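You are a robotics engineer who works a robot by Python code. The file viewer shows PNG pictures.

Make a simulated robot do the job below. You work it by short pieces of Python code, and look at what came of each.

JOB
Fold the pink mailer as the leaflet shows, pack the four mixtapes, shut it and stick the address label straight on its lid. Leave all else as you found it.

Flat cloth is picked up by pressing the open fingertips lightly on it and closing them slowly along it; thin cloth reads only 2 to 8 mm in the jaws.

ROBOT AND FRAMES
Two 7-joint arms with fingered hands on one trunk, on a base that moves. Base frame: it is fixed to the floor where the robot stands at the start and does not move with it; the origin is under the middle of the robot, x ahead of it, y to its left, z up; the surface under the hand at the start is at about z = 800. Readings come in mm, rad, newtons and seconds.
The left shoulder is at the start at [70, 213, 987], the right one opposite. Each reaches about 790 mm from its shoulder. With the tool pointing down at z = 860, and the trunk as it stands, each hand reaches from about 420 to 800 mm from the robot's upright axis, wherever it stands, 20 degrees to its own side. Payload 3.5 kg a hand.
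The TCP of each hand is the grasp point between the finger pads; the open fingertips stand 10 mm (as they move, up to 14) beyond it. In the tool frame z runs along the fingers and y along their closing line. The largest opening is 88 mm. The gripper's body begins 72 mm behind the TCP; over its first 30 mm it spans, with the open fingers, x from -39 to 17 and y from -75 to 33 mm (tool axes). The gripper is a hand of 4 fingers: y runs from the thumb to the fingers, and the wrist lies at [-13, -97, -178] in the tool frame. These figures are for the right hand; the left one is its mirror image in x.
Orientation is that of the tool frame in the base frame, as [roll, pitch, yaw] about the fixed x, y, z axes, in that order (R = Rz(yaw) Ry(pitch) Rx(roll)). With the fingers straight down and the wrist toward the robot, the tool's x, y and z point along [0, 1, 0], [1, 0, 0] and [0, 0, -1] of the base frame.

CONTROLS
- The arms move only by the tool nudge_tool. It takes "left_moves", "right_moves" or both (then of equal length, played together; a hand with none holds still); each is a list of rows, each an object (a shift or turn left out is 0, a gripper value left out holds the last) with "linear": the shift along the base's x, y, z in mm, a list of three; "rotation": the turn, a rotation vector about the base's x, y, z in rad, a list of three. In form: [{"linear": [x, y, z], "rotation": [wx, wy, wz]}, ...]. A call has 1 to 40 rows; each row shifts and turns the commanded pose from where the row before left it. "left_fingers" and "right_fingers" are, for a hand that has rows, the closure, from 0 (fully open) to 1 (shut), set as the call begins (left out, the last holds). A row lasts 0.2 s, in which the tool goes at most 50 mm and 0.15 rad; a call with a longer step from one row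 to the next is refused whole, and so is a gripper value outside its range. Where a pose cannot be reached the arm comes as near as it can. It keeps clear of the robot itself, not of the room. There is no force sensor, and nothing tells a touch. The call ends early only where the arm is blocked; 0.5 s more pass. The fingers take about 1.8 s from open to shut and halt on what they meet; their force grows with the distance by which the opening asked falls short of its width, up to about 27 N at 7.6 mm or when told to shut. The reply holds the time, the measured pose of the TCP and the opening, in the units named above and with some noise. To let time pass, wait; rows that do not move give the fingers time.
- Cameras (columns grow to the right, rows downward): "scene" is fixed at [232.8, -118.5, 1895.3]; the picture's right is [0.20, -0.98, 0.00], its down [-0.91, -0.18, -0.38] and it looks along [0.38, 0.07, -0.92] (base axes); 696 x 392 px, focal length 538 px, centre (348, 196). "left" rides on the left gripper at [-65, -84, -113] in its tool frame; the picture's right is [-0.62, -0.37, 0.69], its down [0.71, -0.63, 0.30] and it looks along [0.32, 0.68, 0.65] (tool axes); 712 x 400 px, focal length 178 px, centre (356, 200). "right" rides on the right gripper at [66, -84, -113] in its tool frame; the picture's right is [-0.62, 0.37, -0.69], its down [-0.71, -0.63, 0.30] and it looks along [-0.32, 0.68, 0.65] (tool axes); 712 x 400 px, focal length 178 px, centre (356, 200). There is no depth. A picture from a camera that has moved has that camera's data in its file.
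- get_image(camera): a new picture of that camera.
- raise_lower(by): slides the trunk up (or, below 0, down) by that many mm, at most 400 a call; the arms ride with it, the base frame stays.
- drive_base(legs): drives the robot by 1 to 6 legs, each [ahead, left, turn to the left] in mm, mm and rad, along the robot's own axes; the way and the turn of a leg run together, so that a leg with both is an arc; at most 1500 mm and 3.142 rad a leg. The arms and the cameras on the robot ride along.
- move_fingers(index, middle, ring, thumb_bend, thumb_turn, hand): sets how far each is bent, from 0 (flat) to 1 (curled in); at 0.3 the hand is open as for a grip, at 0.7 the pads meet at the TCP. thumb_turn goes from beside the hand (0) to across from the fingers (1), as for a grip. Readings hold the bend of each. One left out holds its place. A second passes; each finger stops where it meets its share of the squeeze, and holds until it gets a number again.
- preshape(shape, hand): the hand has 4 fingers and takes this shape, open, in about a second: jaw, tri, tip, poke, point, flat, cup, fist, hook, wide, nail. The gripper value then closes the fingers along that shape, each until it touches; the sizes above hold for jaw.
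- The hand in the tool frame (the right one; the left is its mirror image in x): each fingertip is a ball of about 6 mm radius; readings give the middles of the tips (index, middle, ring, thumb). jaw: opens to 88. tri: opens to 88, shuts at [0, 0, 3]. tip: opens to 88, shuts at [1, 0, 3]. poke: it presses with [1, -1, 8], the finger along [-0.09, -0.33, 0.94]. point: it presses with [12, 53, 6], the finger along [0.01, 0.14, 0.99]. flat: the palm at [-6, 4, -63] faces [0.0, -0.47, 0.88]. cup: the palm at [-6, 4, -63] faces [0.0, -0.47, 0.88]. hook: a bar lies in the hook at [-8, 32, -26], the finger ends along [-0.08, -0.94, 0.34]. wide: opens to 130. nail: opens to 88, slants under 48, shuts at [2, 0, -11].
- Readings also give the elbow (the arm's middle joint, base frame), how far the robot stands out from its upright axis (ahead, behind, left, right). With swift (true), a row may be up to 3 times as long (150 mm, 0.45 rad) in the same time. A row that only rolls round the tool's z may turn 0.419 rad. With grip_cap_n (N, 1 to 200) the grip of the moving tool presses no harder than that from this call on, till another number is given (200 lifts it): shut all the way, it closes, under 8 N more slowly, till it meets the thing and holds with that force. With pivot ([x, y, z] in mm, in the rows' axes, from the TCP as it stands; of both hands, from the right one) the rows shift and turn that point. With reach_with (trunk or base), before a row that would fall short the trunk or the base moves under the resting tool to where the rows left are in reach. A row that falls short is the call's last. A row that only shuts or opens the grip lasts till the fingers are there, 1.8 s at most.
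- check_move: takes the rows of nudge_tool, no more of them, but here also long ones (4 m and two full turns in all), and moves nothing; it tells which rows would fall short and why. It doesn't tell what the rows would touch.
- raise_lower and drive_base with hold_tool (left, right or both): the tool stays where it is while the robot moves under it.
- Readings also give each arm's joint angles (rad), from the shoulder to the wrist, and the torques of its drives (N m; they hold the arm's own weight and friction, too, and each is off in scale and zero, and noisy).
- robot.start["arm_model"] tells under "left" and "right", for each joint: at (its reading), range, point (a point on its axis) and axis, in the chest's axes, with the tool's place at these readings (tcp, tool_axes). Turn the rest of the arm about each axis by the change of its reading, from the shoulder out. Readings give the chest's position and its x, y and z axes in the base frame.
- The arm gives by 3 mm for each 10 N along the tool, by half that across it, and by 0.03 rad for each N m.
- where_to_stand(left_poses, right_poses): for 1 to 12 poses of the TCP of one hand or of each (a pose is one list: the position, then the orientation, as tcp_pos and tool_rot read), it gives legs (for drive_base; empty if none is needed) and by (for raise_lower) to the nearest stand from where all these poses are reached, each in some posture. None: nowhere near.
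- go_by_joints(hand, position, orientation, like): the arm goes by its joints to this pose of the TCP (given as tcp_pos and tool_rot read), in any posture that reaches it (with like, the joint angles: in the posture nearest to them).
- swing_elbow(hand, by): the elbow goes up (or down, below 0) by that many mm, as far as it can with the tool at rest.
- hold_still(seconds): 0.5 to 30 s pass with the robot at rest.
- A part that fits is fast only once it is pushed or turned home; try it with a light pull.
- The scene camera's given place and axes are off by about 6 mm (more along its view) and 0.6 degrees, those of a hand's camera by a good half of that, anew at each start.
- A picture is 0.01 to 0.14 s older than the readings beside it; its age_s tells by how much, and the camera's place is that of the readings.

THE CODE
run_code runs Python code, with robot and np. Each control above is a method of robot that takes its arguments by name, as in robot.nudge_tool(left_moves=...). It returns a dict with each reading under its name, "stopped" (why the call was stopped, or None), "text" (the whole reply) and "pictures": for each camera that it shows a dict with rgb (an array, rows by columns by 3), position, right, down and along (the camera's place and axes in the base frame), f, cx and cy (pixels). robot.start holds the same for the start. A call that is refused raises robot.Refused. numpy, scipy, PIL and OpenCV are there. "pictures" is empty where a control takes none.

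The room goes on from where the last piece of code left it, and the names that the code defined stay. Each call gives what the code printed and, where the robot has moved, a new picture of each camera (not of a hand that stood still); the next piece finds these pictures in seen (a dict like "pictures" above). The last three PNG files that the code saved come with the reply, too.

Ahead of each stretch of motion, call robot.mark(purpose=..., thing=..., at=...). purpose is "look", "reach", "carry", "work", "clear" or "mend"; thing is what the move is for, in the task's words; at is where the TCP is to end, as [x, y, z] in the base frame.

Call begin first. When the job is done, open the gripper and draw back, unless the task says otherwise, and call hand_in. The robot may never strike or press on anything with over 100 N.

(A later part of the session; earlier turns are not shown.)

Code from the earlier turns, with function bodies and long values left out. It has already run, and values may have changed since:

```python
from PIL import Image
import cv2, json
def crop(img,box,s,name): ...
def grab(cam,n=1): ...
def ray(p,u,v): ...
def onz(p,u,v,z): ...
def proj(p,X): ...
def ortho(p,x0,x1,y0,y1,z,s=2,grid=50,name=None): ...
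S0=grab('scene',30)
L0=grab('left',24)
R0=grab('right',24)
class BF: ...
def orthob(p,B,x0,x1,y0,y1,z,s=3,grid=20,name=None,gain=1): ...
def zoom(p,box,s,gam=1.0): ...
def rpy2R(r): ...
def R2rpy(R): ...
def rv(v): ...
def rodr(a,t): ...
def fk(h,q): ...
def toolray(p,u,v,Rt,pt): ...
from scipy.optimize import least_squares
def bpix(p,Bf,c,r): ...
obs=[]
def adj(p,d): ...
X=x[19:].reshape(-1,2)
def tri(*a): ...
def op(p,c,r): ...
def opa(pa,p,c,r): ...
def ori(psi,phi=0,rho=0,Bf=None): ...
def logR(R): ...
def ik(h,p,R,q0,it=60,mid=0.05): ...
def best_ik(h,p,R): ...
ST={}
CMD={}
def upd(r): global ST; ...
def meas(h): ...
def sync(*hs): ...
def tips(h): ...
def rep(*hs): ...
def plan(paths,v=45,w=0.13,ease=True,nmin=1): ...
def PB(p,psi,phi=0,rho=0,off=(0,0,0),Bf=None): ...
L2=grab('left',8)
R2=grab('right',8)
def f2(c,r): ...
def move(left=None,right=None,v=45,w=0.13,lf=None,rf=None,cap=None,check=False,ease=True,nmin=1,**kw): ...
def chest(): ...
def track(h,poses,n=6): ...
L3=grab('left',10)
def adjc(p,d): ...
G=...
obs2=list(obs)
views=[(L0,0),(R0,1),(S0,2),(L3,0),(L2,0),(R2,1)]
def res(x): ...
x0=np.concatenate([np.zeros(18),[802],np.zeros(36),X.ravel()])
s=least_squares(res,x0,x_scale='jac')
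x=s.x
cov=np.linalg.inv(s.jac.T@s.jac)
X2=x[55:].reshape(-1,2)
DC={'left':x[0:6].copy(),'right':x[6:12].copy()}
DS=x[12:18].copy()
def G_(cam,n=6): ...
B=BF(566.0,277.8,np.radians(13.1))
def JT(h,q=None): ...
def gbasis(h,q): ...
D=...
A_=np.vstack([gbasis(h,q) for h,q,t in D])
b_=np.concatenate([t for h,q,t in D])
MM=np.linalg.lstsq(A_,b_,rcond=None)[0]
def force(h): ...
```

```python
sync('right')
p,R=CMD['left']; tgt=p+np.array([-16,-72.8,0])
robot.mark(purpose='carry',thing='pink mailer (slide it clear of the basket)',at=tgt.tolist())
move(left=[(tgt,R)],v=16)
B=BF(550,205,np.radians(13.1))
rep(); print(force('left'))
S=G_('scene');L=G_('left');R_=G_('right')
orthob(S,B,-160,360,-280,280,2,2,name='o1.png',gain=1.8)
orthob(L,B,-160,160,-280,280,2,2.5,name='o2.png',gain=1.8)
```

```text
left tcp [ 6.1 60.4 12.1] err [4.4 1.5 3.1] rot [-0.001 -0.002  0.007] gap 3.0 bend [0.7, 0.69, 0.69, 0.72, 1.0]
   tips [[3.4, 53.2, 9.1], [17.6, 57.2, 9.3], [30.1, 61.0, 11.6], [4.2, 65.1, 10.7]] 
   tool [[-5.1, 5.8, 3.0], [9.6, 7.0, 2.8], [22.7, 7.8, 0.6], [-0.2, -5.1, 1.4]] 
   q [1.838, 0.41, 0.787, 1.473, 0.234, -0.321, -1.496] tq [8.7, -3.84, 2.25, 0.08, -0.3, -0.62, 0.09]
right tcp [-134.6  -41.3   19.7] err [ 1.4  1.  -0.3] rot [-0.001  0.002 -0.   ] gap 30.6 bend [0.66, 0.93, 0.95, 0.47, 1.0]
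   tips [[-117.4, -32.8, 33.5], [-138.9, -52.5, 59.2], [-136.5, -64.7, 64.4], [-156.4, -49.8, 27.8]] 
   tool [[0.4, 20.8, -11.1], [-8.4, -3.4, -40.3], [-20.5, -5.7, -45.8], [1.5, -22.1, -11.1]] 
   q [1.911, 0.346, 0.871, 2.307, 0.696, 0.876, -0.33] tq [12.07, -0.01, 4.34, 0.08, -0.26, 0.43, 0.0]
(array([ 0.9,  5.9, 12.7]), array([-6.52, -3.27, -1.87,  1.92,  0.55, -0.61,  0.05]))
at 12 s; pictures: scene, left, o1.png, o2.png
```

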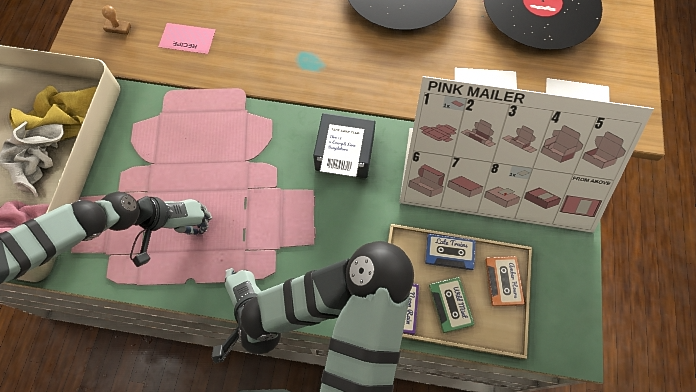

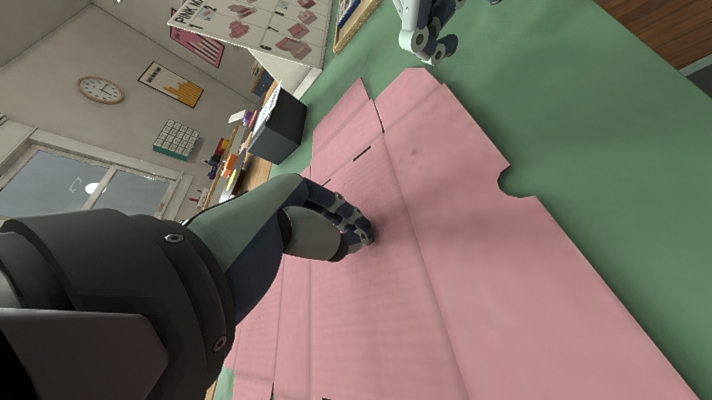

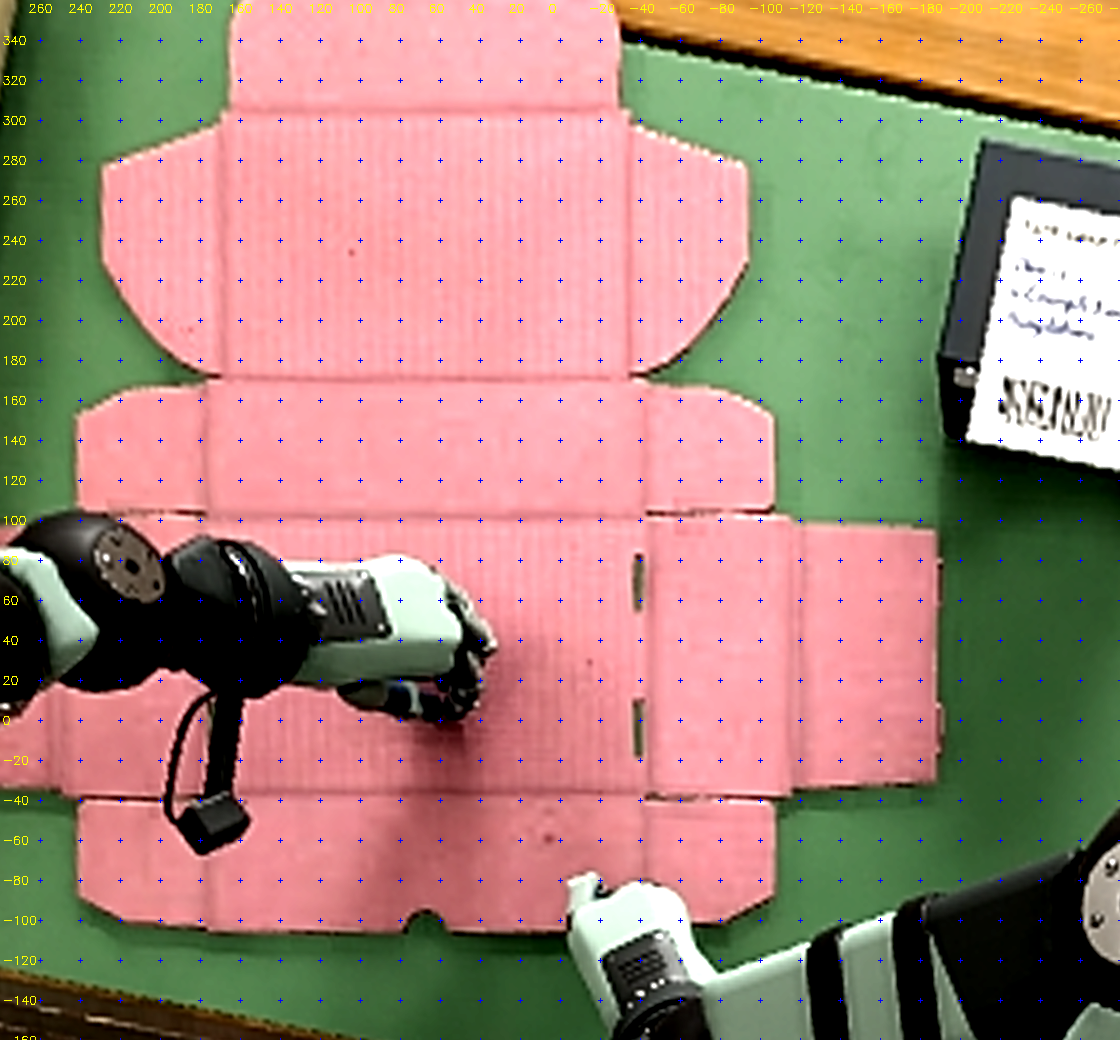

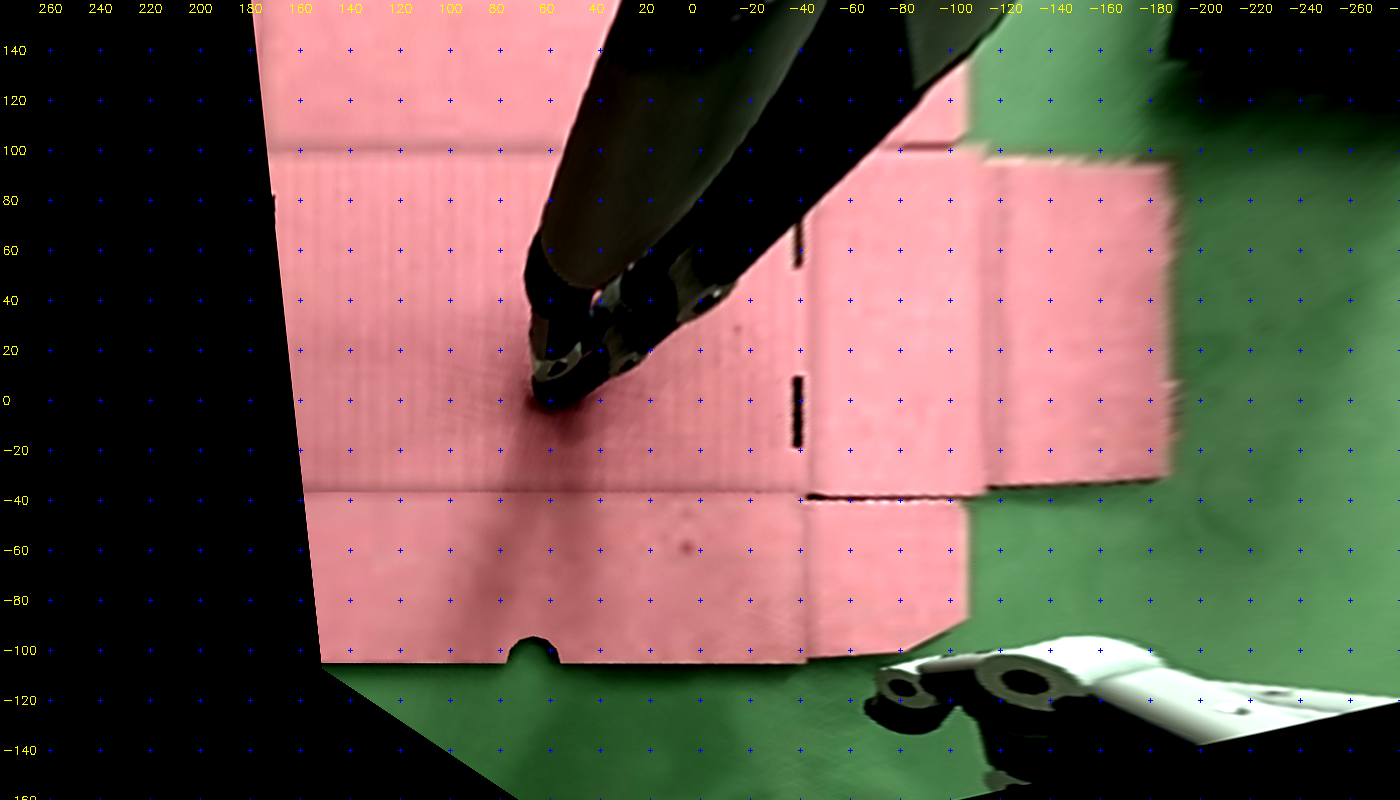

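```python
B=BF(566.0,277.8,np.radians(13.1))
robot.mark(purpose='reach',thing='pink mailer: front wall',at=B.w([-128,-52,3]).tolist())
upd(robot.move_fingers(index=0.1,middle=0.12,ring=0.12,hand='right'))
print(ST['right_fingertips'],ST['right_bend'])
TH=np.array(ST['right_fingertips'][3])
Rp=[PB((-155,-62,20),15,6,off=TH),PB((-150,-55,10),15,6,off=TH),PB((-150,-55,6.5),15,6,off=TH)]
Lp=[PB((5,35,18),-70,0),PB((15,50,13),-70,0),PB((15,50,9),-70,0)]
track('right',Rp+[PB((-45,-55,50),15,6,off=TH)])
if abs(TH[1]+22)<3 and move(left=Lp,right=Rp,check=True):
    move(left=Lp,right=Rp,v=[25,10,4]); rep(); print(force('left'),force('right'))
```

```text
[[6.3, 60.8, -5.4], [-8.6, 43.6, -3.3], [-23.6, 34.9, -8.9], [1.5, -22.1, -11.1]] [0.23, 0.38, 0.47, 0.48, 1.0]
   right margin 0.25 [1.86 0.06 0.98 2.02 0.98 0.72 0.06] elbow [-220. -278.  379.] j5 [-243.  -97.  250.] wrist [-240.  -99.  178.]
   right margin 0.45 [1.82 0.05 0.98 1.97 0.96 0.73 0.02] elbow [-218. -273.  369.] j5 [-237.  -92.  240.] wrist [-235.  -92.  168.]
   right margin 0.45 [1.8  0.05 0.99 1.97 0.96 0.74 0.01] elbow [-217. -275.  364.] j5 [-236.  -92.  237.] wrist [-235.  -92.  165.]
   right margin 0.48 [ 1.84  0.13  1.03  1.63  0.78  0.46 -0.38] elbow [-220. -296.  376.] j5 [-148. -110.  276.] wrist [-130.  -92.  208.]
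3 rows; every row is in reach
left tcp [15.1 50.5 12.9] err [0.1 0.5 3.9] rot [-0.006 -0.     0.002] gap 3.2 bend [0.69, 0.69, 0.69, 0.69, 1.0]
   tips [[12.8, 43.0, 9.4], [26.6, 47.2, 10.1], [39.1, 51.0, 12.3], [12.4, 56.8, 10.7]] 
   tool [[-4.8, 6.2, 3.5], [9.6, 7.0, 2.8], [22.7, 7.8, 0.6], [-0.4, -6.9, 2.2]] 
   q [1.799, 0.433, 0.73, 1.243, 0.185, -0.539, -1.571] tq [10.0, -2.47, 1.24, -1.84, 0.15, 0.63, -0.08]
right tcp [-128.8  -49.1   -0.3] err [-1.5  1.4  1.9] rot [0.002 0.001 0.001] gap 79.1 bend [0.09, 0.13, 0.16, 0.4, 1.0]
   tips [[-62.8, -23.4, 18.5], [-56.1, -39.3, 11.6], [-59.5, -56.4, 14.3], [-151.5, -53.7, 8.4]] 
   tool [[7.7, 71.9, -11.3], [-9.4, 73.6, -4.3], [-25.0, 66.2, -7.8], [1.5, -22.1, -11.1]] 
   q [1.836, 0.031, 0.956, 1.981, 0.939, 0.731, 0.038] tq [12.21, 0.63, 4.41, -1.12, -0.06, 0.37, -0.06]
(array([-4.1,  2.9, 13.8]), array([-5.9 , -1.71, -2.46,  0.47,  0.93,  0.69, -0.12])) (array([ 0.4, -0.5,  1.4]), array([-1.05, -0.24,  0.78, -0.25, -0.01, -0.3 , -0.11]))
at 16 s; pictures: scene, right, left
```

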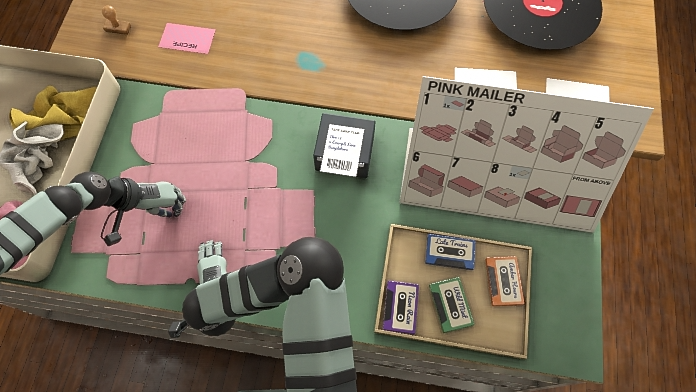

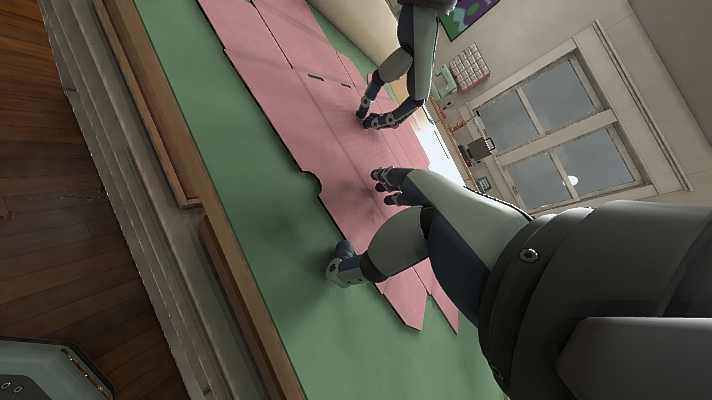

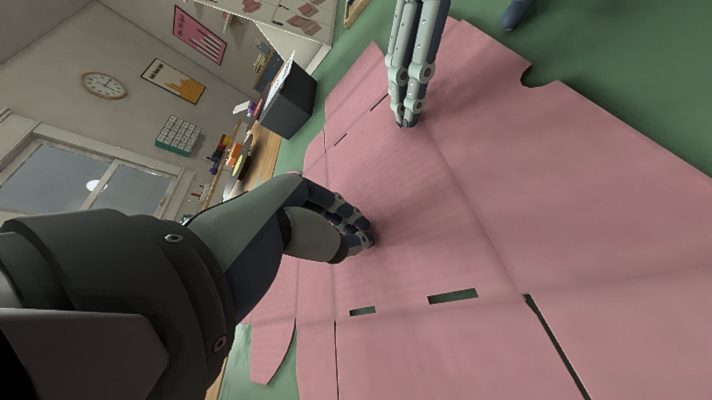

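```python
R_=G_('right',10);L=G_('left',10)
a=zoom(R_,(300,220,380,300),11,0.5); b=zoom(L,(470,0,550,80),11,0.5)
Image.fromarray(np.hstack([np.array(a),np.array(b)])).save('f.png')
print(proj(R_,tips('right')[3]),proj(L,tips('right')[3]), proj(R_,B.w([[-137.5,-54,2],[-137.5,-54,0]])))
```

```text
[343.83365219 251.79788155] [517.07621742  11.11375138] [[347.27256259 242.79613968]
 [345.52229819 243.37165325]]
at 16 s; pictures: f.png
```

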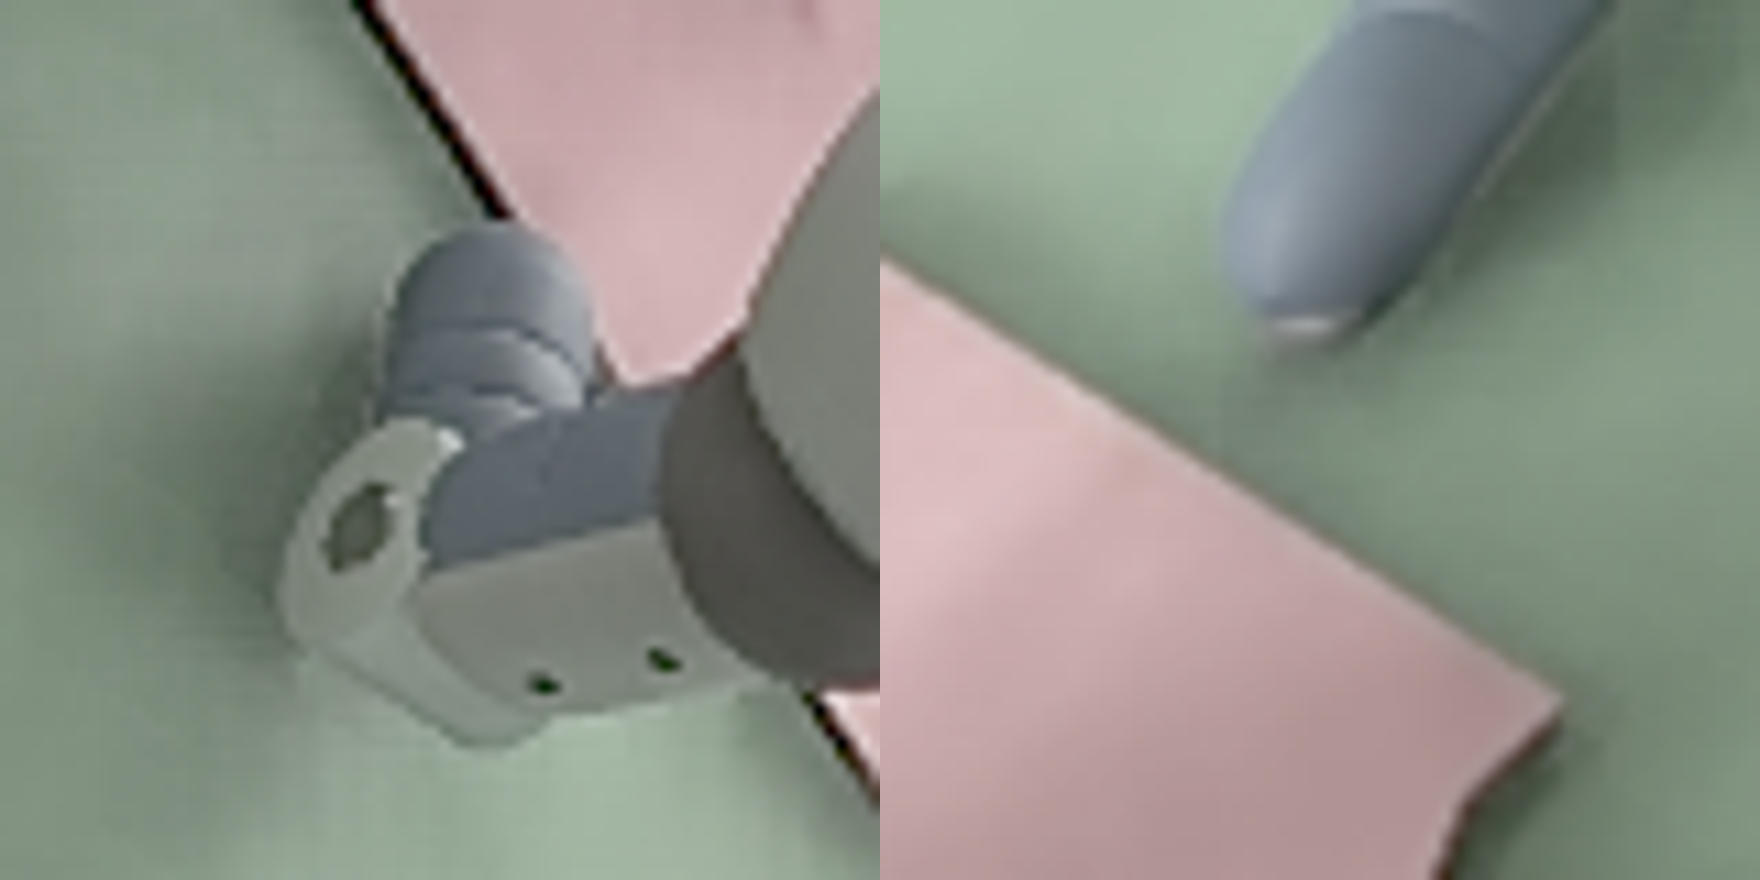

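```python
print(B.l(onz(L,508.6,29.5,800.7)))
robot.mark(purpose='work',thing='pink mailer: fold up the front wall',at=B.w([-110,-50,20]).tolist())
def arcF(th,r,y=-55,dz=6.0,dx=-2):   # thumb centre for an edge at angle th, radius r
    t=np.radians(th); return (-69.5-r*np.cos(t)+dx,y,1+r*np.sin(t)+dz)
move(right=[PB((-138.5,-55,6.0),15,6,off=TH)],v=3.5,ease=False)
rep('right'); print(force('right'))
R_=G_('right',6);L=G_('left',6)
a=zoom(R_,(300,220,380,300),11,0.5); b=zoom(L,(460,0,540,80),11,0.5)
Image.fromarray(np.hstack([np.array(a),np.array(b)])).save('f.png')
```

```text
[-145.69517364  -53.91833178    0.7       ]
right tcp [-119.4  -50.1   -1.2] err [-3.6  0.4  1.5] rot [0.003 0.005 0.004] gap 81.2 bend [0.09, 0.12, 0.12, 0.38, 1.0]
   tips [[-53.4, -24.2, 17.3], [-45.5, -38.6, 11.7], [-45.1, -57.3, 16.1], [-143.6, -54.3, 8.1]] 
   tool [[7.7, 71.9, -11.3], [-8.3, 75.2, -5.4], [-26.4, 71.1, -10.3], [2.3, -23.5, -11.7]] 
   q [1.836, 0.044, 0.946, 1.948, 0.897, 0.71, -0.016] tq [13.36, 1.07, 4.02, -1.82, 0.31, 0.81, -0.03]
(array([-1.3,  0.7,  0.2]), array([-0.09,  0.23,  0.35, -0.87,  0.4 ,  0.14, -0.08]))
at 17 s; pictures: scene, right, f.png
```

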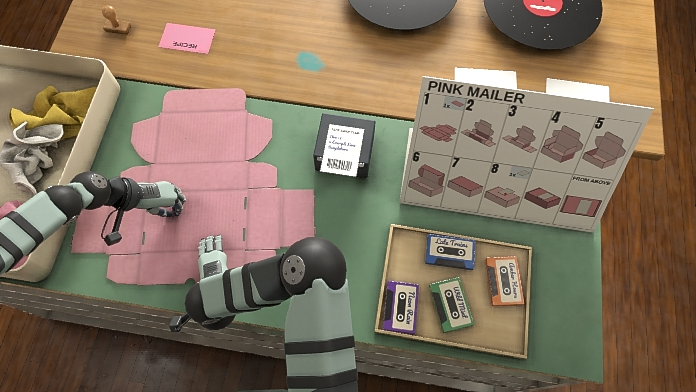

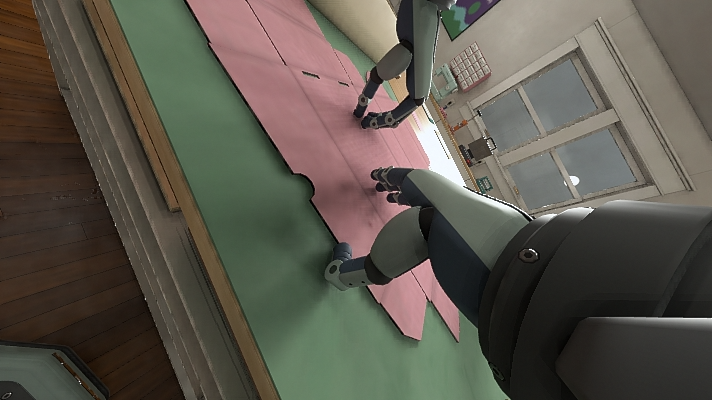

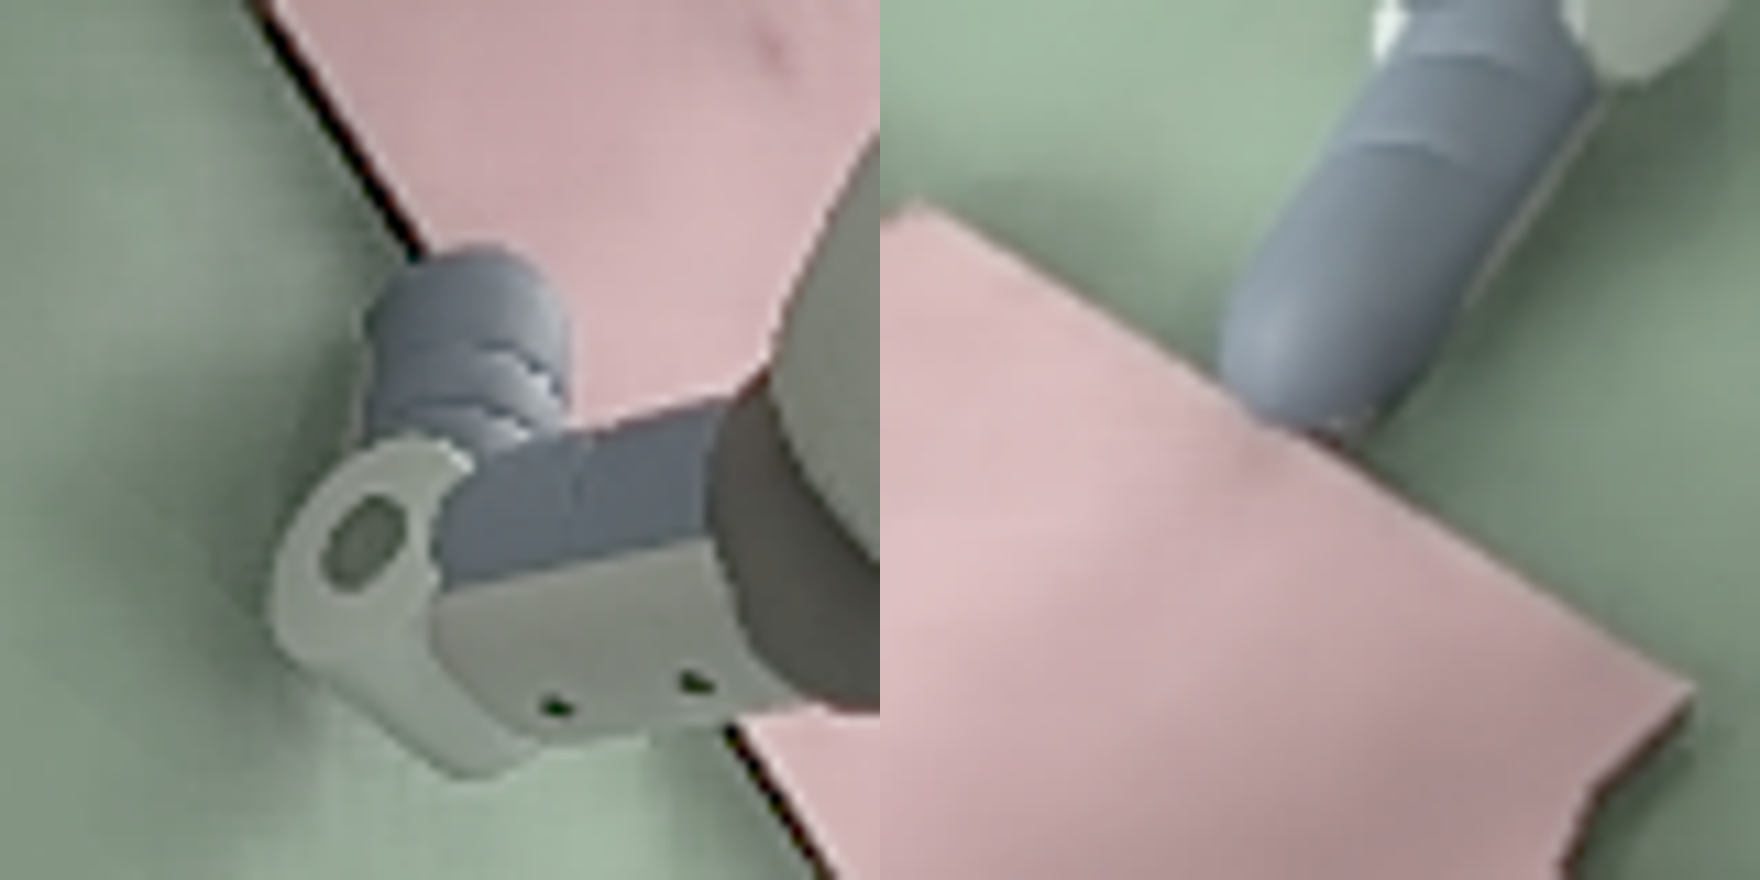

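```python
move(right=[PB(arcF(t,67,dz=5.5,dx=-2.5),15,6,off=TH) for t in (8,16,25,35,45)],v=8)
rep(); print(force('right'))
```

```text
left tcp [16.2 49.1 13.6] err [ 1.2 -0.9  4.6] rot [-0.004  0.001  0.002] gap 4.6 bend [0.69, 0.69, 0.69, 0.68, 1.0]
   tips [[13.8, 41.6, 10.1], [27.6, 45.8, 10.8], [40.2, 49.6, 13.0], [13.7, 55.9, 11.4]] 
   tool [[-4.8, 6.2, 3.5], [9.6, 7.0, 2.8], [22.7, 7.8, 0.6], [0.0, -7.2, 2.2]] 
   q [1.785, 0.442, 0.764, 1.237, 0.22, -0.534, -1.597] tq [10.07, -0.88, 0.95, -1.19, 0.34, 0.4, -0.08]
right tcp [-97.1 -49.   44.8] err [-0.5  1.5 -0.3] rot [0.002 0.003 0.005] gap 79.4 bend [0.09, 0.12, 0.12, 0.38, 1.0]
   tips [[-31.3, -23.1, 63.4], [-23.3, -37.4, 57.8], [-22.9, -56.1, 62.2], [-119.2, -54.7, 53.8]] 
   tool [[7.7, 71.9, -11.3], [-8.3, 75.2, -5.4], [-26.4, 71.1, -10.3], [0.3, -21.8, -11.3]] 
   q [1.93, 0.099, 1.021, 1.943, 0.927, 0.59, -0.063] tq [13.13, 1.46, 4.71, -1.56, -0.1, 0.56, -0.02]
(array([ 0.8,  0.3, -0.9]), array([-0.31,  0.51,  0.86, -0.1 ,  0.03, -0.11, -0.07]))
at 19 s; pictures: scene, right
```

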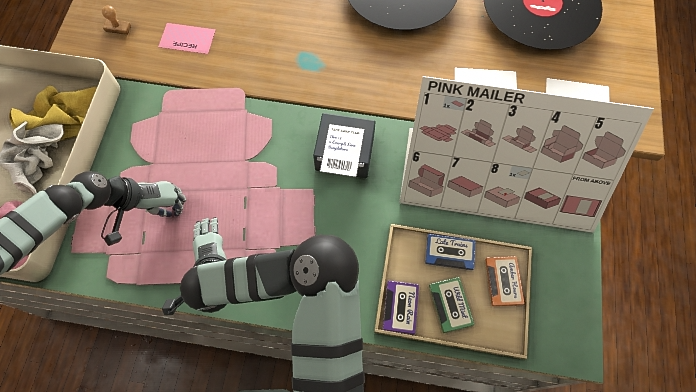

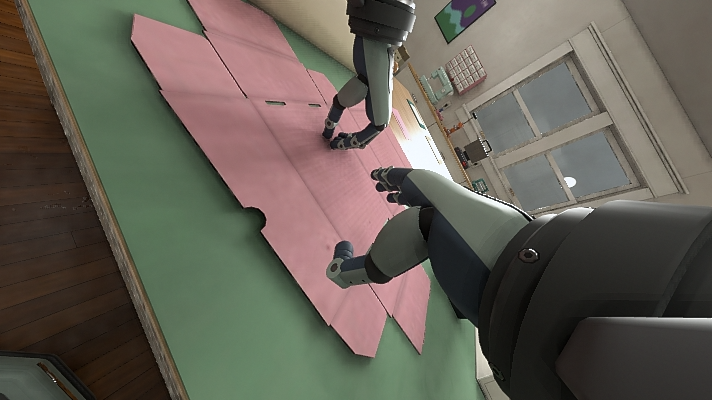

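```python
R_=G_('right',8);L=G_('left',8);S=G_('scene',8)
orthob(L,B,-160,160,-280,280,2.2,2.5,name='o1.png',gain=1.8)
orthob(R_,B,-160,160,-280,280,2.2,2.5,name='o2.png',gain=1.8)
print(B.l(L['position']),B.l(R_['position']))
Image.fromarray(L['rgb']).resize((1424,800),Image.BICUBIC).save('l.png')
```

```text
[-77.59926935 107.64793499 125.83923012] [-205.21868443  -12.75256318  148.35804159]
at 19 s; pictures: o1.png, o2.png, l.png
```

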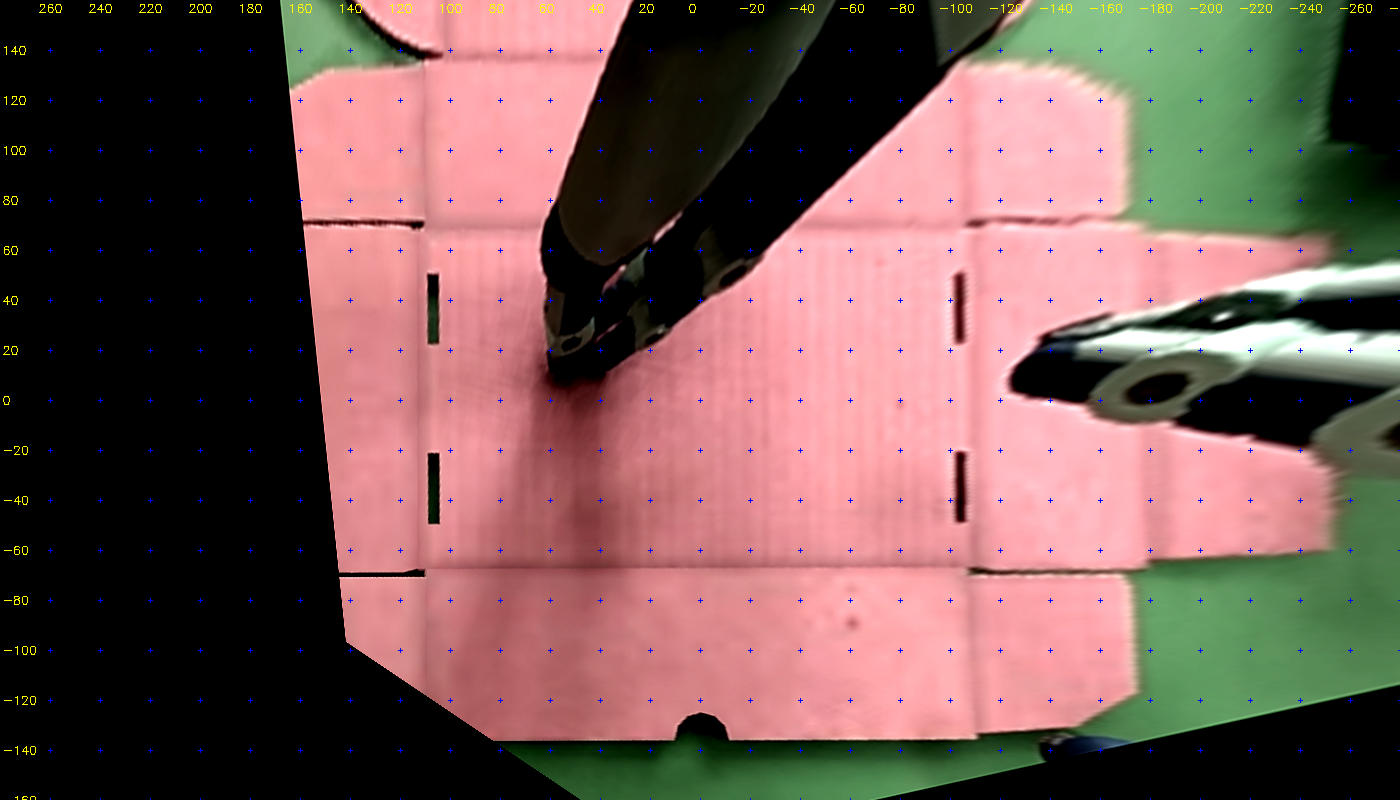

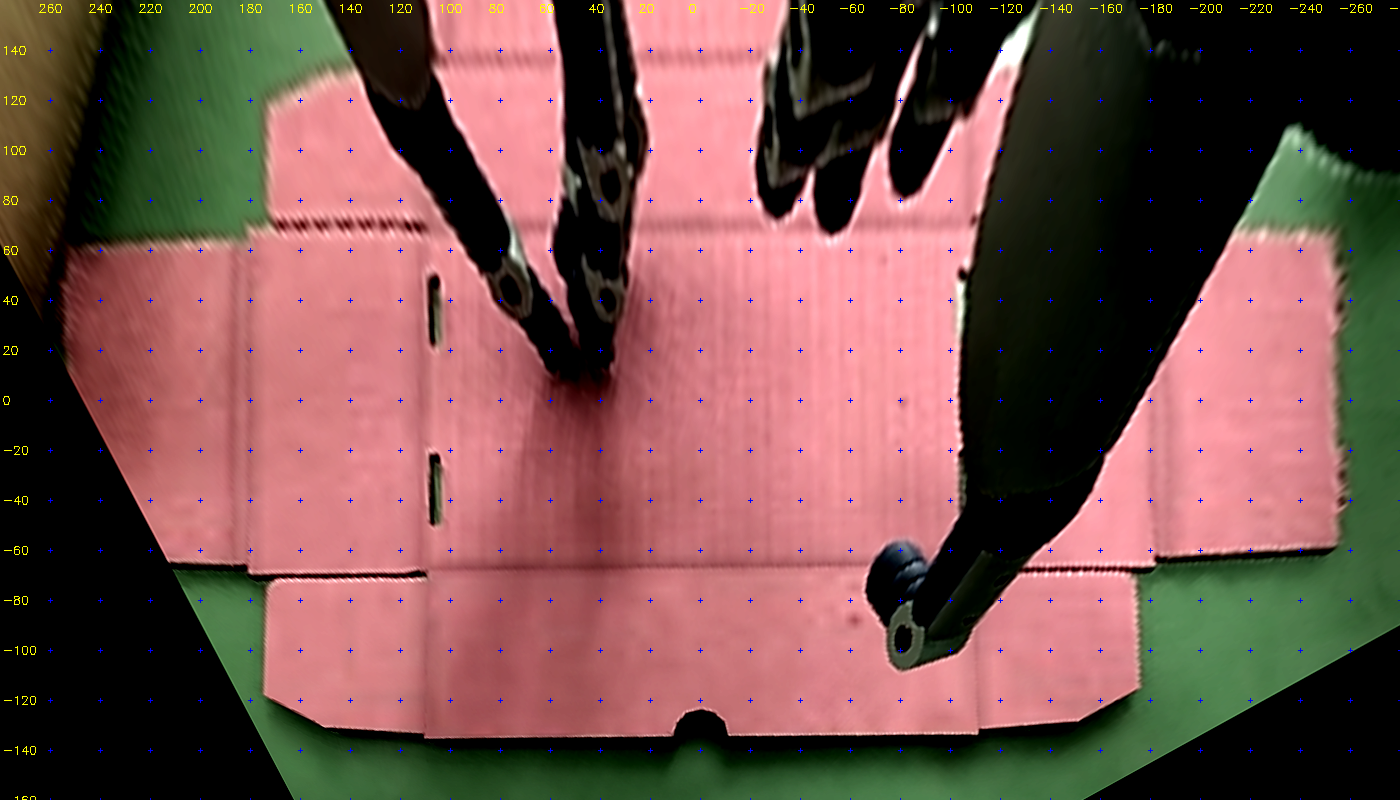

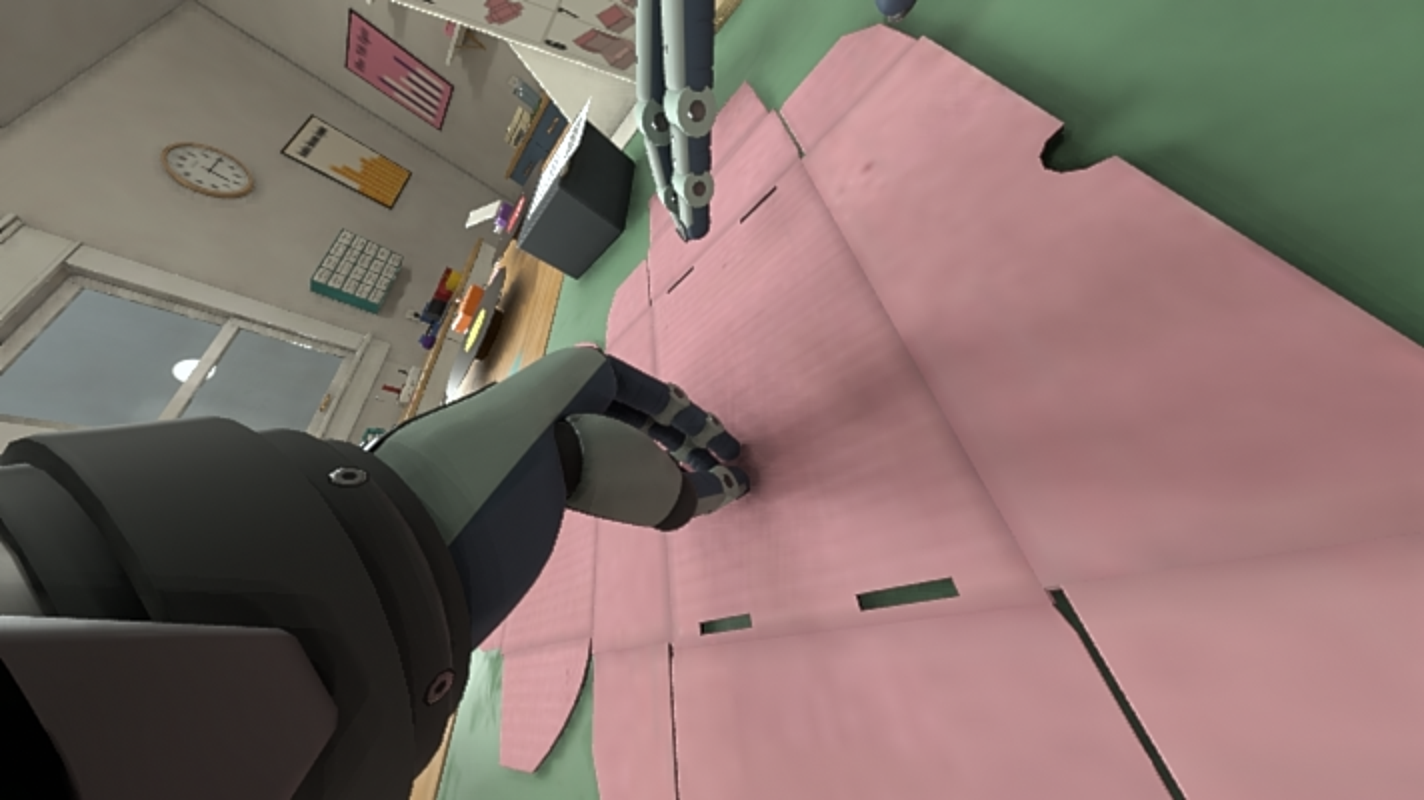

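```python
robot.mark(purpose='mend',thing='pink mailer: front wall, slipped off the thumb',at=B.w([-120,-50,8]).tolist())
move(right=[PB(p,15,6,off=TH) for p in ((-143,-55,30),(-149,-55,14),(-149,-55,7),(-139,-55,6.5))],v=[25,14,6,4])
rep('right')
def look2(tag,n=5):
    R_=G_('right',n);L=G_('left',n)
    u=proj(L,tips('right')[3]).astype(int); u[1]=max(u[1],30)
    return np.hstack([np.array(zoom(R_,(305,215,385,285),7,0.5)),np.array(zoom(L,(u[0]-40,u[1]-30,u[0]+40,u[1]+40),7,0.5))])
i1=look2('a')
move(right=[PB((-138.5,-55,15),15,9,off=TH)],v=4,ease=False)
rep('right')
i2=look2('b')
Image.fromarray(np.vstack([i1,i2])).save('f.png')
```

```text
right tcp [-117.7  -48.5   -3. ] err [-1.4  2.  -0.8] rot [0.002 0.003 0.005] gap 80.6 bend [0.09, 0.12, 0.12, 0.38, 1.0]
   tips [[-51.8, -22.6, 15.6], [-43.8, -37.0, 10.0], [-43.5, -55.7, 14.4], [-141.1, -53.5, 5.5]] 
   tool [[7.7, 71.9, -11.3], [-8.3, 75.2, -5.4], [-26.4, 71.1, -10.3], [1.4, -22.9, -10.9]] 
   q [1.831, 0.042, 0.946, 1.943, 0.894, 0.712, -0.019] tq [13.39, 1.78, 3.75, -1.86, 0.11, 0.56, -0.1]
right tcp [-115.7  -49.7    8.2] err [-0.3  0.7  0.7] rot [-0.003 -0.001  0.001] gap 81.2 bend [0.09, 0.12, 0.12, 0.37, 1.0]
   tips [[-50.8, -24.2, 30.6], [-42.6, -38.6, 25.4], [-42.6, -57.3, 29.6], [-140.4, -55.2, 16.1]] 
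   tool [[7.7, 71.9, -11.3], [-8.3, 75.2, -5.4], [-26.4, 71.1, -10.3], [1.1, -23.8, -11.8]] 
   q [1.847, 0.033, 0.944, 1.976, 0.927, 0.775, 0.03] tq [14.0, 1.0, 4.92, -1.7, 0.06, 0.97, 0.03]
at 22 s; pictures: scene, right, f.png
```

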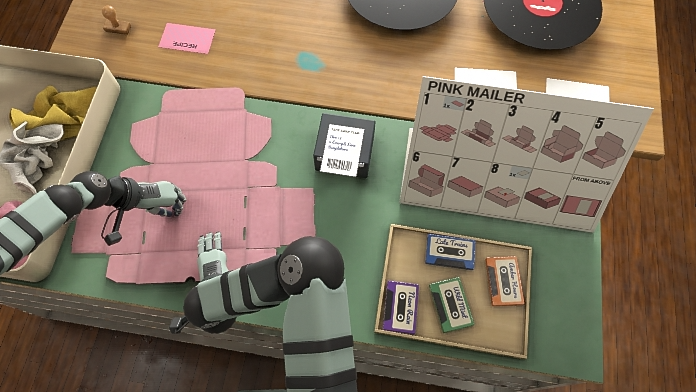

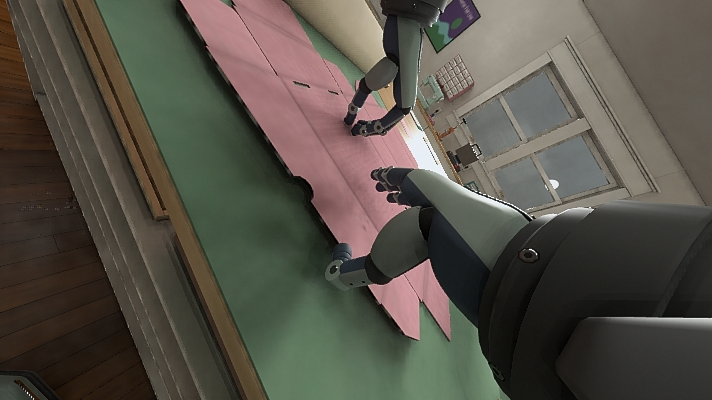

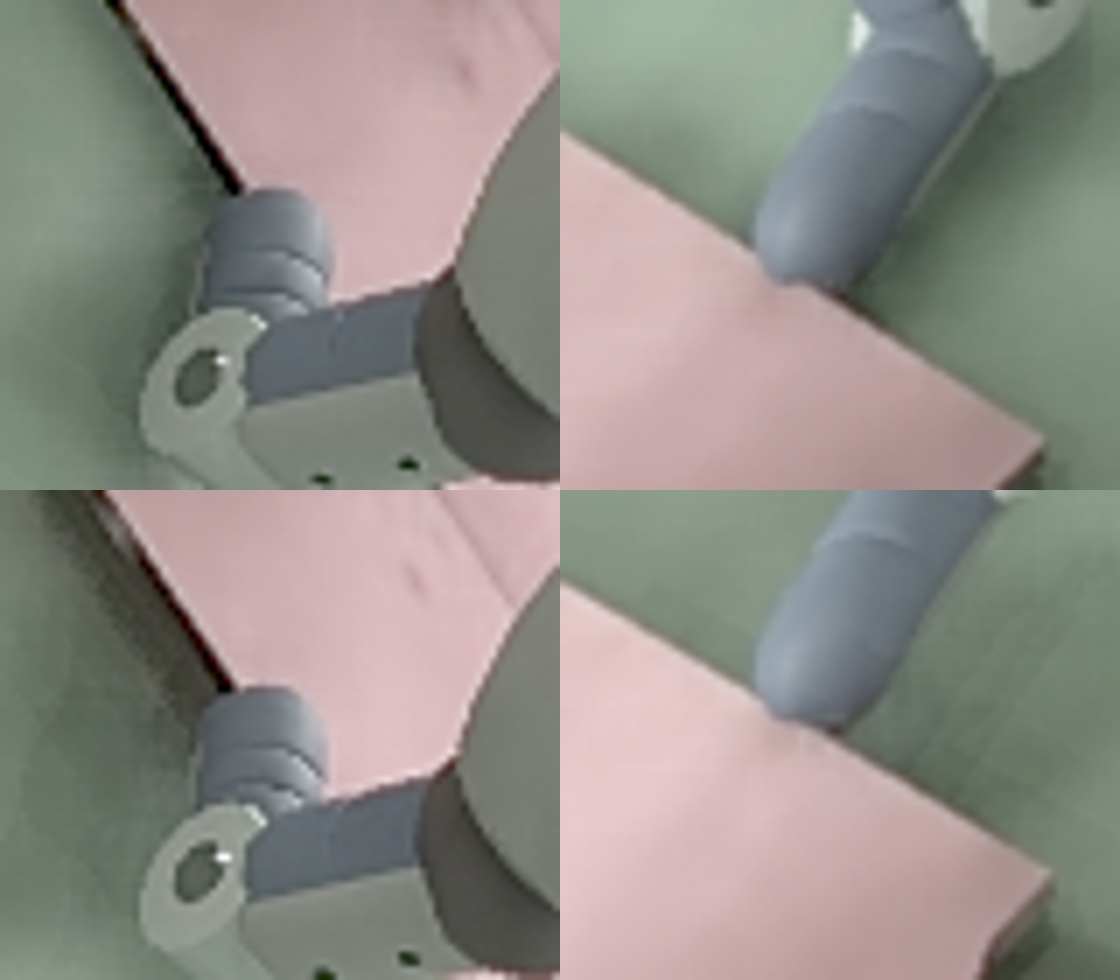

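```python
from matplotlib.path import Path as MPath
```

```text
Traceback (most recent call last):
  File "code25", line 2, in <module>
    from matplotlib.path import Path as MPath
ModuleNotFoundError: No module named 'matplotlib'
at 22 s; pictures: none, as the robot has not moved
```

```python
from scipy.ndimage import map_coordinates
a_=68.5
PAN={}
def addp(n,par,poly,hp,ax,skip): PAN[n]=dict(par=par,poly=np.array(poly,float),hp=np.array(hp,float),ax=np.array(ax,float),skip=skip)
addp('base',None,[(-a_,-110.3),(a_,-110.3),(a_,110.3),(-a_,110.3)],(0,0,0),(0,0,1),[])
notch=[(-136.8+10.5*np.cos(t),10.5*np.sin(t)) for t in np.linspace(np.pi/2,-np.pi/2,7)]
addp('F','base',[(-a_,-108.8),(-a_,108.8),(-136.8,108.8)]+notch+[(-136.8,-108.8)],(-a_,0,0),(0,1,0),[])
addp('K','base',[(a_,-108.8),(136.8,-108.8),(136.8,108.8),(a_,108.8)],(a_,0,0),(0,-1,0),[])
addp('lid','K',[(136.8,-101),(271,-101),(271,101),(136.8,101)],(136.8,0,0),(0,-1,0),[])
addp('tuck','lid',[(271,-97),(313,-97),(325,-92),(332,-79),(332,79),(325,92),(313,97),(271,97)],(271,0,0),(0,-1,0),[])
for nm,sg in (('L',1),('R',-1)):
    m=lambda P:[(x,sg*y) for x,y in P]
    addp('eF'+nm,'F',m([(-71,108.8),(-71,171),(-74,173.8),(-118.5,173.8),(-132,148),(-134.8,108.8)]),(0,sg*108.8,0),(sg,0,0),[])
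    addp('eK'+nm,'K',m([(71,108.8),(71,171),(74,173.8),(118.5,173.8),(132,148),(134.8,108.8)]),(0,sg*108.8,0),(sg,0,0),[])
    addp('S'+nm,'base',m([(-69.5,110.3),(-69.5,180.5),(69.5,180.5),(69.5,110.3)]),(0,sg*110.3,0),(sg,0,0),[])
    addp('T'+nm,'S'+nm,m([(-65.7,180.5),(-65.7,186.7),(65.7,186.7),(65.7,180.5)]),(0,sg*180.5,0),(sg,0,0),[])
    addp('I'+nm,'T'+nm,m([(-65.7,186.7),(-63,254.5),(63,254.5),(65.7,186.7)]),(0,sg*186.7,0),(sg,0,0),[])
    addp('d'+nm,'lid',m([(139,101),(142,115),(150,128),(165,143),(182,154),(198,162),(244,162),(264,101)]),(0,sg*101,0),(sg,0,0),[])
M={'x':566.5,'y':277.8,'yaw':13.1,'z':802.2,'rx':0,'ry':0,**{n:0. for n in PAN if n!='base'}}
def frames(M):
    T={'base':(rv([0,0,np.radians(M['yaw'])])@rv([np.radians(M['rx']),np.radians(M['ry']),0]),np.array([M['x'],M['y'],M['z']]))}
    for n,p in PAN.items():
        if p['par'] is None: continue
        R,t=T[p['par']]; Q=rodr(p['ax'],np.radians(M[n])); T[n]=(R@Q,t+R@(p['hp']-Q@p['hp']))
    return T
def onp(M,n,x,y,z=0):
    R,t=frames(M)[n]; return R@[x,y,z]+t
SLOT=[np.array([(sx*22.5,sy*103.7),(sx*50.5,sy*103.7),(sx*50.5,sy*108.3),(sx*22.5,sy*108.3)]) for sx in (1,-1) for sy in (1,-1)]
SAM=[]
for n,p in PAN.items():
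    P_=p['poly']; c=P_.mean(0)
    for i in range(len(P_)):
        a,b=P_[i],P_[(i+1)%len(P_)]; Ln=np.linalg.norm(b-a); k=max(1,int(Ln/7)); d=(b-a)/Ln; nn=np.array([d[1],-d[0]])
        if cv2.pointPolygonTest(P_.astype(np.float32),tuple(((a+b)/2+nn*0.7).tolist()),False)>0: nn=-nn
        for j in range(k): SAM.append((n,a+(b-a)*(j+.5)/k,d,nn))
SN=np.array([s[0] for s in SAM]); SP=np.array([np.r_[s[1],0] for s in SAM]); SD=np.array([np.r_[s[2],0] for s in SAM]); SO=np.array([np.r_[s[3],0] for s in SAM])
def world(M,Pl):
    T=frames(M); W=np.zeros_like(Pl)
    for n in PAN: k=SN==n; W[k]=Pl[k]@T[n][0].T+T[n][1]
    return W
def visible(M,p,W):
    T=frames(M); o=np.array(p['position']); vis=(W-o)@np.array(p['along'])>15
    for n,q in PAN.items():
        R,t=T[n]; ol=(o-t)@R; Wl=(W-t)@R; dz=Wl[:,2]-ol[2]; s=-ol[2]/np.where(abs(dz)<1e-9,1e-9,dz)
        k=np.where((s>0)&(s<1)&(abs(Wl[:,2])>0.8)&vis)[0]; Pp=q['poly'].astype(np.float32)
        for i in k:
            X=ol+(Wl[i]-ol)*s[i]
            if cv2.pointPolygonTest(Pp,(float(X[0]),float(X[1])),False)>0: vis[i]=False
    return vis
def pinkness(p):
    im=p['rgb'].astype(float); r,g,b=im[...,0],im[...,1],im[...,2]
    return np.minimum((r-g),(b-g)*2+55)
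def fit(M,pics,free,rng=(8,4,2.5),verbose=True):
    M=dict(M); PK=[pinkness(p) for p in pics]
    for rg in rng:
        W=world(M,SP); Wd=world(M,SP+SD); Wo=world(M,SP+SO); data=[]
        for p,pk in zip(pics,PK):
            vis=visible(M,p,W); u=proj(p,W); d=proj(p,Wd)-u; d/=np.linalg.norm(d,axis=1)[:,None]+1e-9; nn=np.c_[d[:,1],-d[:,0]]
            nn*=np.sign(((proj(p,Wo)-u)*nn).sum(1))[:,None]
            vis&=(u[:,0]>4)&(u[:,1]>4)&(u[:,0]<pk.shape[1]-4)&(u[:,1]<pk.shape[0]-4)
            rg_=rg*(0.6 if p['f']>300 else 1); ts=np.arange(-rg_-2,rg_+2.01,0.25); idx=[];tg=[]
            for i in np.where(vis)[0]:
                q=u[i]+ts[:,None]*nn[i]-0.5; v=map_coordinates(pk,[q[:,1],q[:,0]],order=1,mode='nearest')
                g=v[:-16]-v[16:]; sc=g*(v[:-16]>22)*(v[16:]<12); j=int(np.argmax(sc))
                if sc[j]<28: continue
                seg=v[j:j+17]; t=ts[j]+0.25*(np.clip((seg-seg[-1])/(seg[0]-seg[-1]),0,1).sum()-0.5)
                idx.append(i); tg.append(u[i]+t*nn[i])
            idx=np.array(idx,int); data.append((p,idx,np.array(tg).reshape(-1,2),nn[idx]))
        x0=np.array([M[k] for k in free],float)
        def rs(x):
            W=world({**M,**dict(zip(free,x))},SP)
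            return np.concatenate([((proj(p,W[i])-t)*n).sum(1) for p,i,t,n in data]+[(x-x0)*0.02])
        s=least_squares(rs,x0,loss='cauchy',f_scale=max(0.7,rg/4)); M.update(zip(free,map(float,s.x)))
    if verbose:
        sd=np.sqrt(np.diag(np.linalg.inv(s.jac.T@s.jac)))*0.7
        print('fit',{k:'%.1f±%.1f'%(M[k],e) for k,e in zip(free,sd)},'n',[len(d[1]) for d in data],'med %.2f'%np.median(abs(s.fun)))
    return M
def overlay(M,p,s=2,box=None,pts=None):
    im=np.array(Image.fromarray(p['rgb']).resize((p['rgb'].shape[1]*s,p['rgb'].shape[0]*s),Image.BICUBIC))
    W=world(M,SP); vis=visible(M,p,W)
    for u in proj(p,W[vis])*s:
        if abs(u).max()<9000: cv2.circle(im,(int(u[0]),int(u[1])),1,(0,0,255),-1)
    if pts is not None:
        for u in proj(p,np.array(pts))*s:
            if abs(u).max()<9000: cv2.drawMarker(im,(int(u[0]),int(u[1])),(255,255,0),cv2.MARKER_CROSS,9,1)
    if box: im=im[box[1]*s:box[3]*s,box[0]*s:box[2]*s]
    return im
def snap(n=5):
    global S,L,R_
    S=G_('scene',n);L=G_('left',n);R_=G_('right',n); return [S,L,R_]
def show(M,sbox=(40,40,400,320)):
    Image.fromarray(overlay(M,S,4,sbox)).save('s.png'); Image.fromarray(overlay(M,L)).save('l.png'); Image.fromarray(overlay(M,R_)).save('r.png')
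M['F']=7
M=fit(M,snap(),['x','y','yaw','F','rx','ry','z']); show(M)
```

```text
fit {'x': '568.2±0.1', 'y': '278.3±0.2', 'yaw': '13.8±0.0', 'F': '6.5±0.3', 'rx': '-0.0±0.0', 'ry': '0.0±0.1', 'z': '801.8±0.2'} n [229, 160, 180] med 0.40
at 22 s; pictures: s.png, l.png, r.png
```

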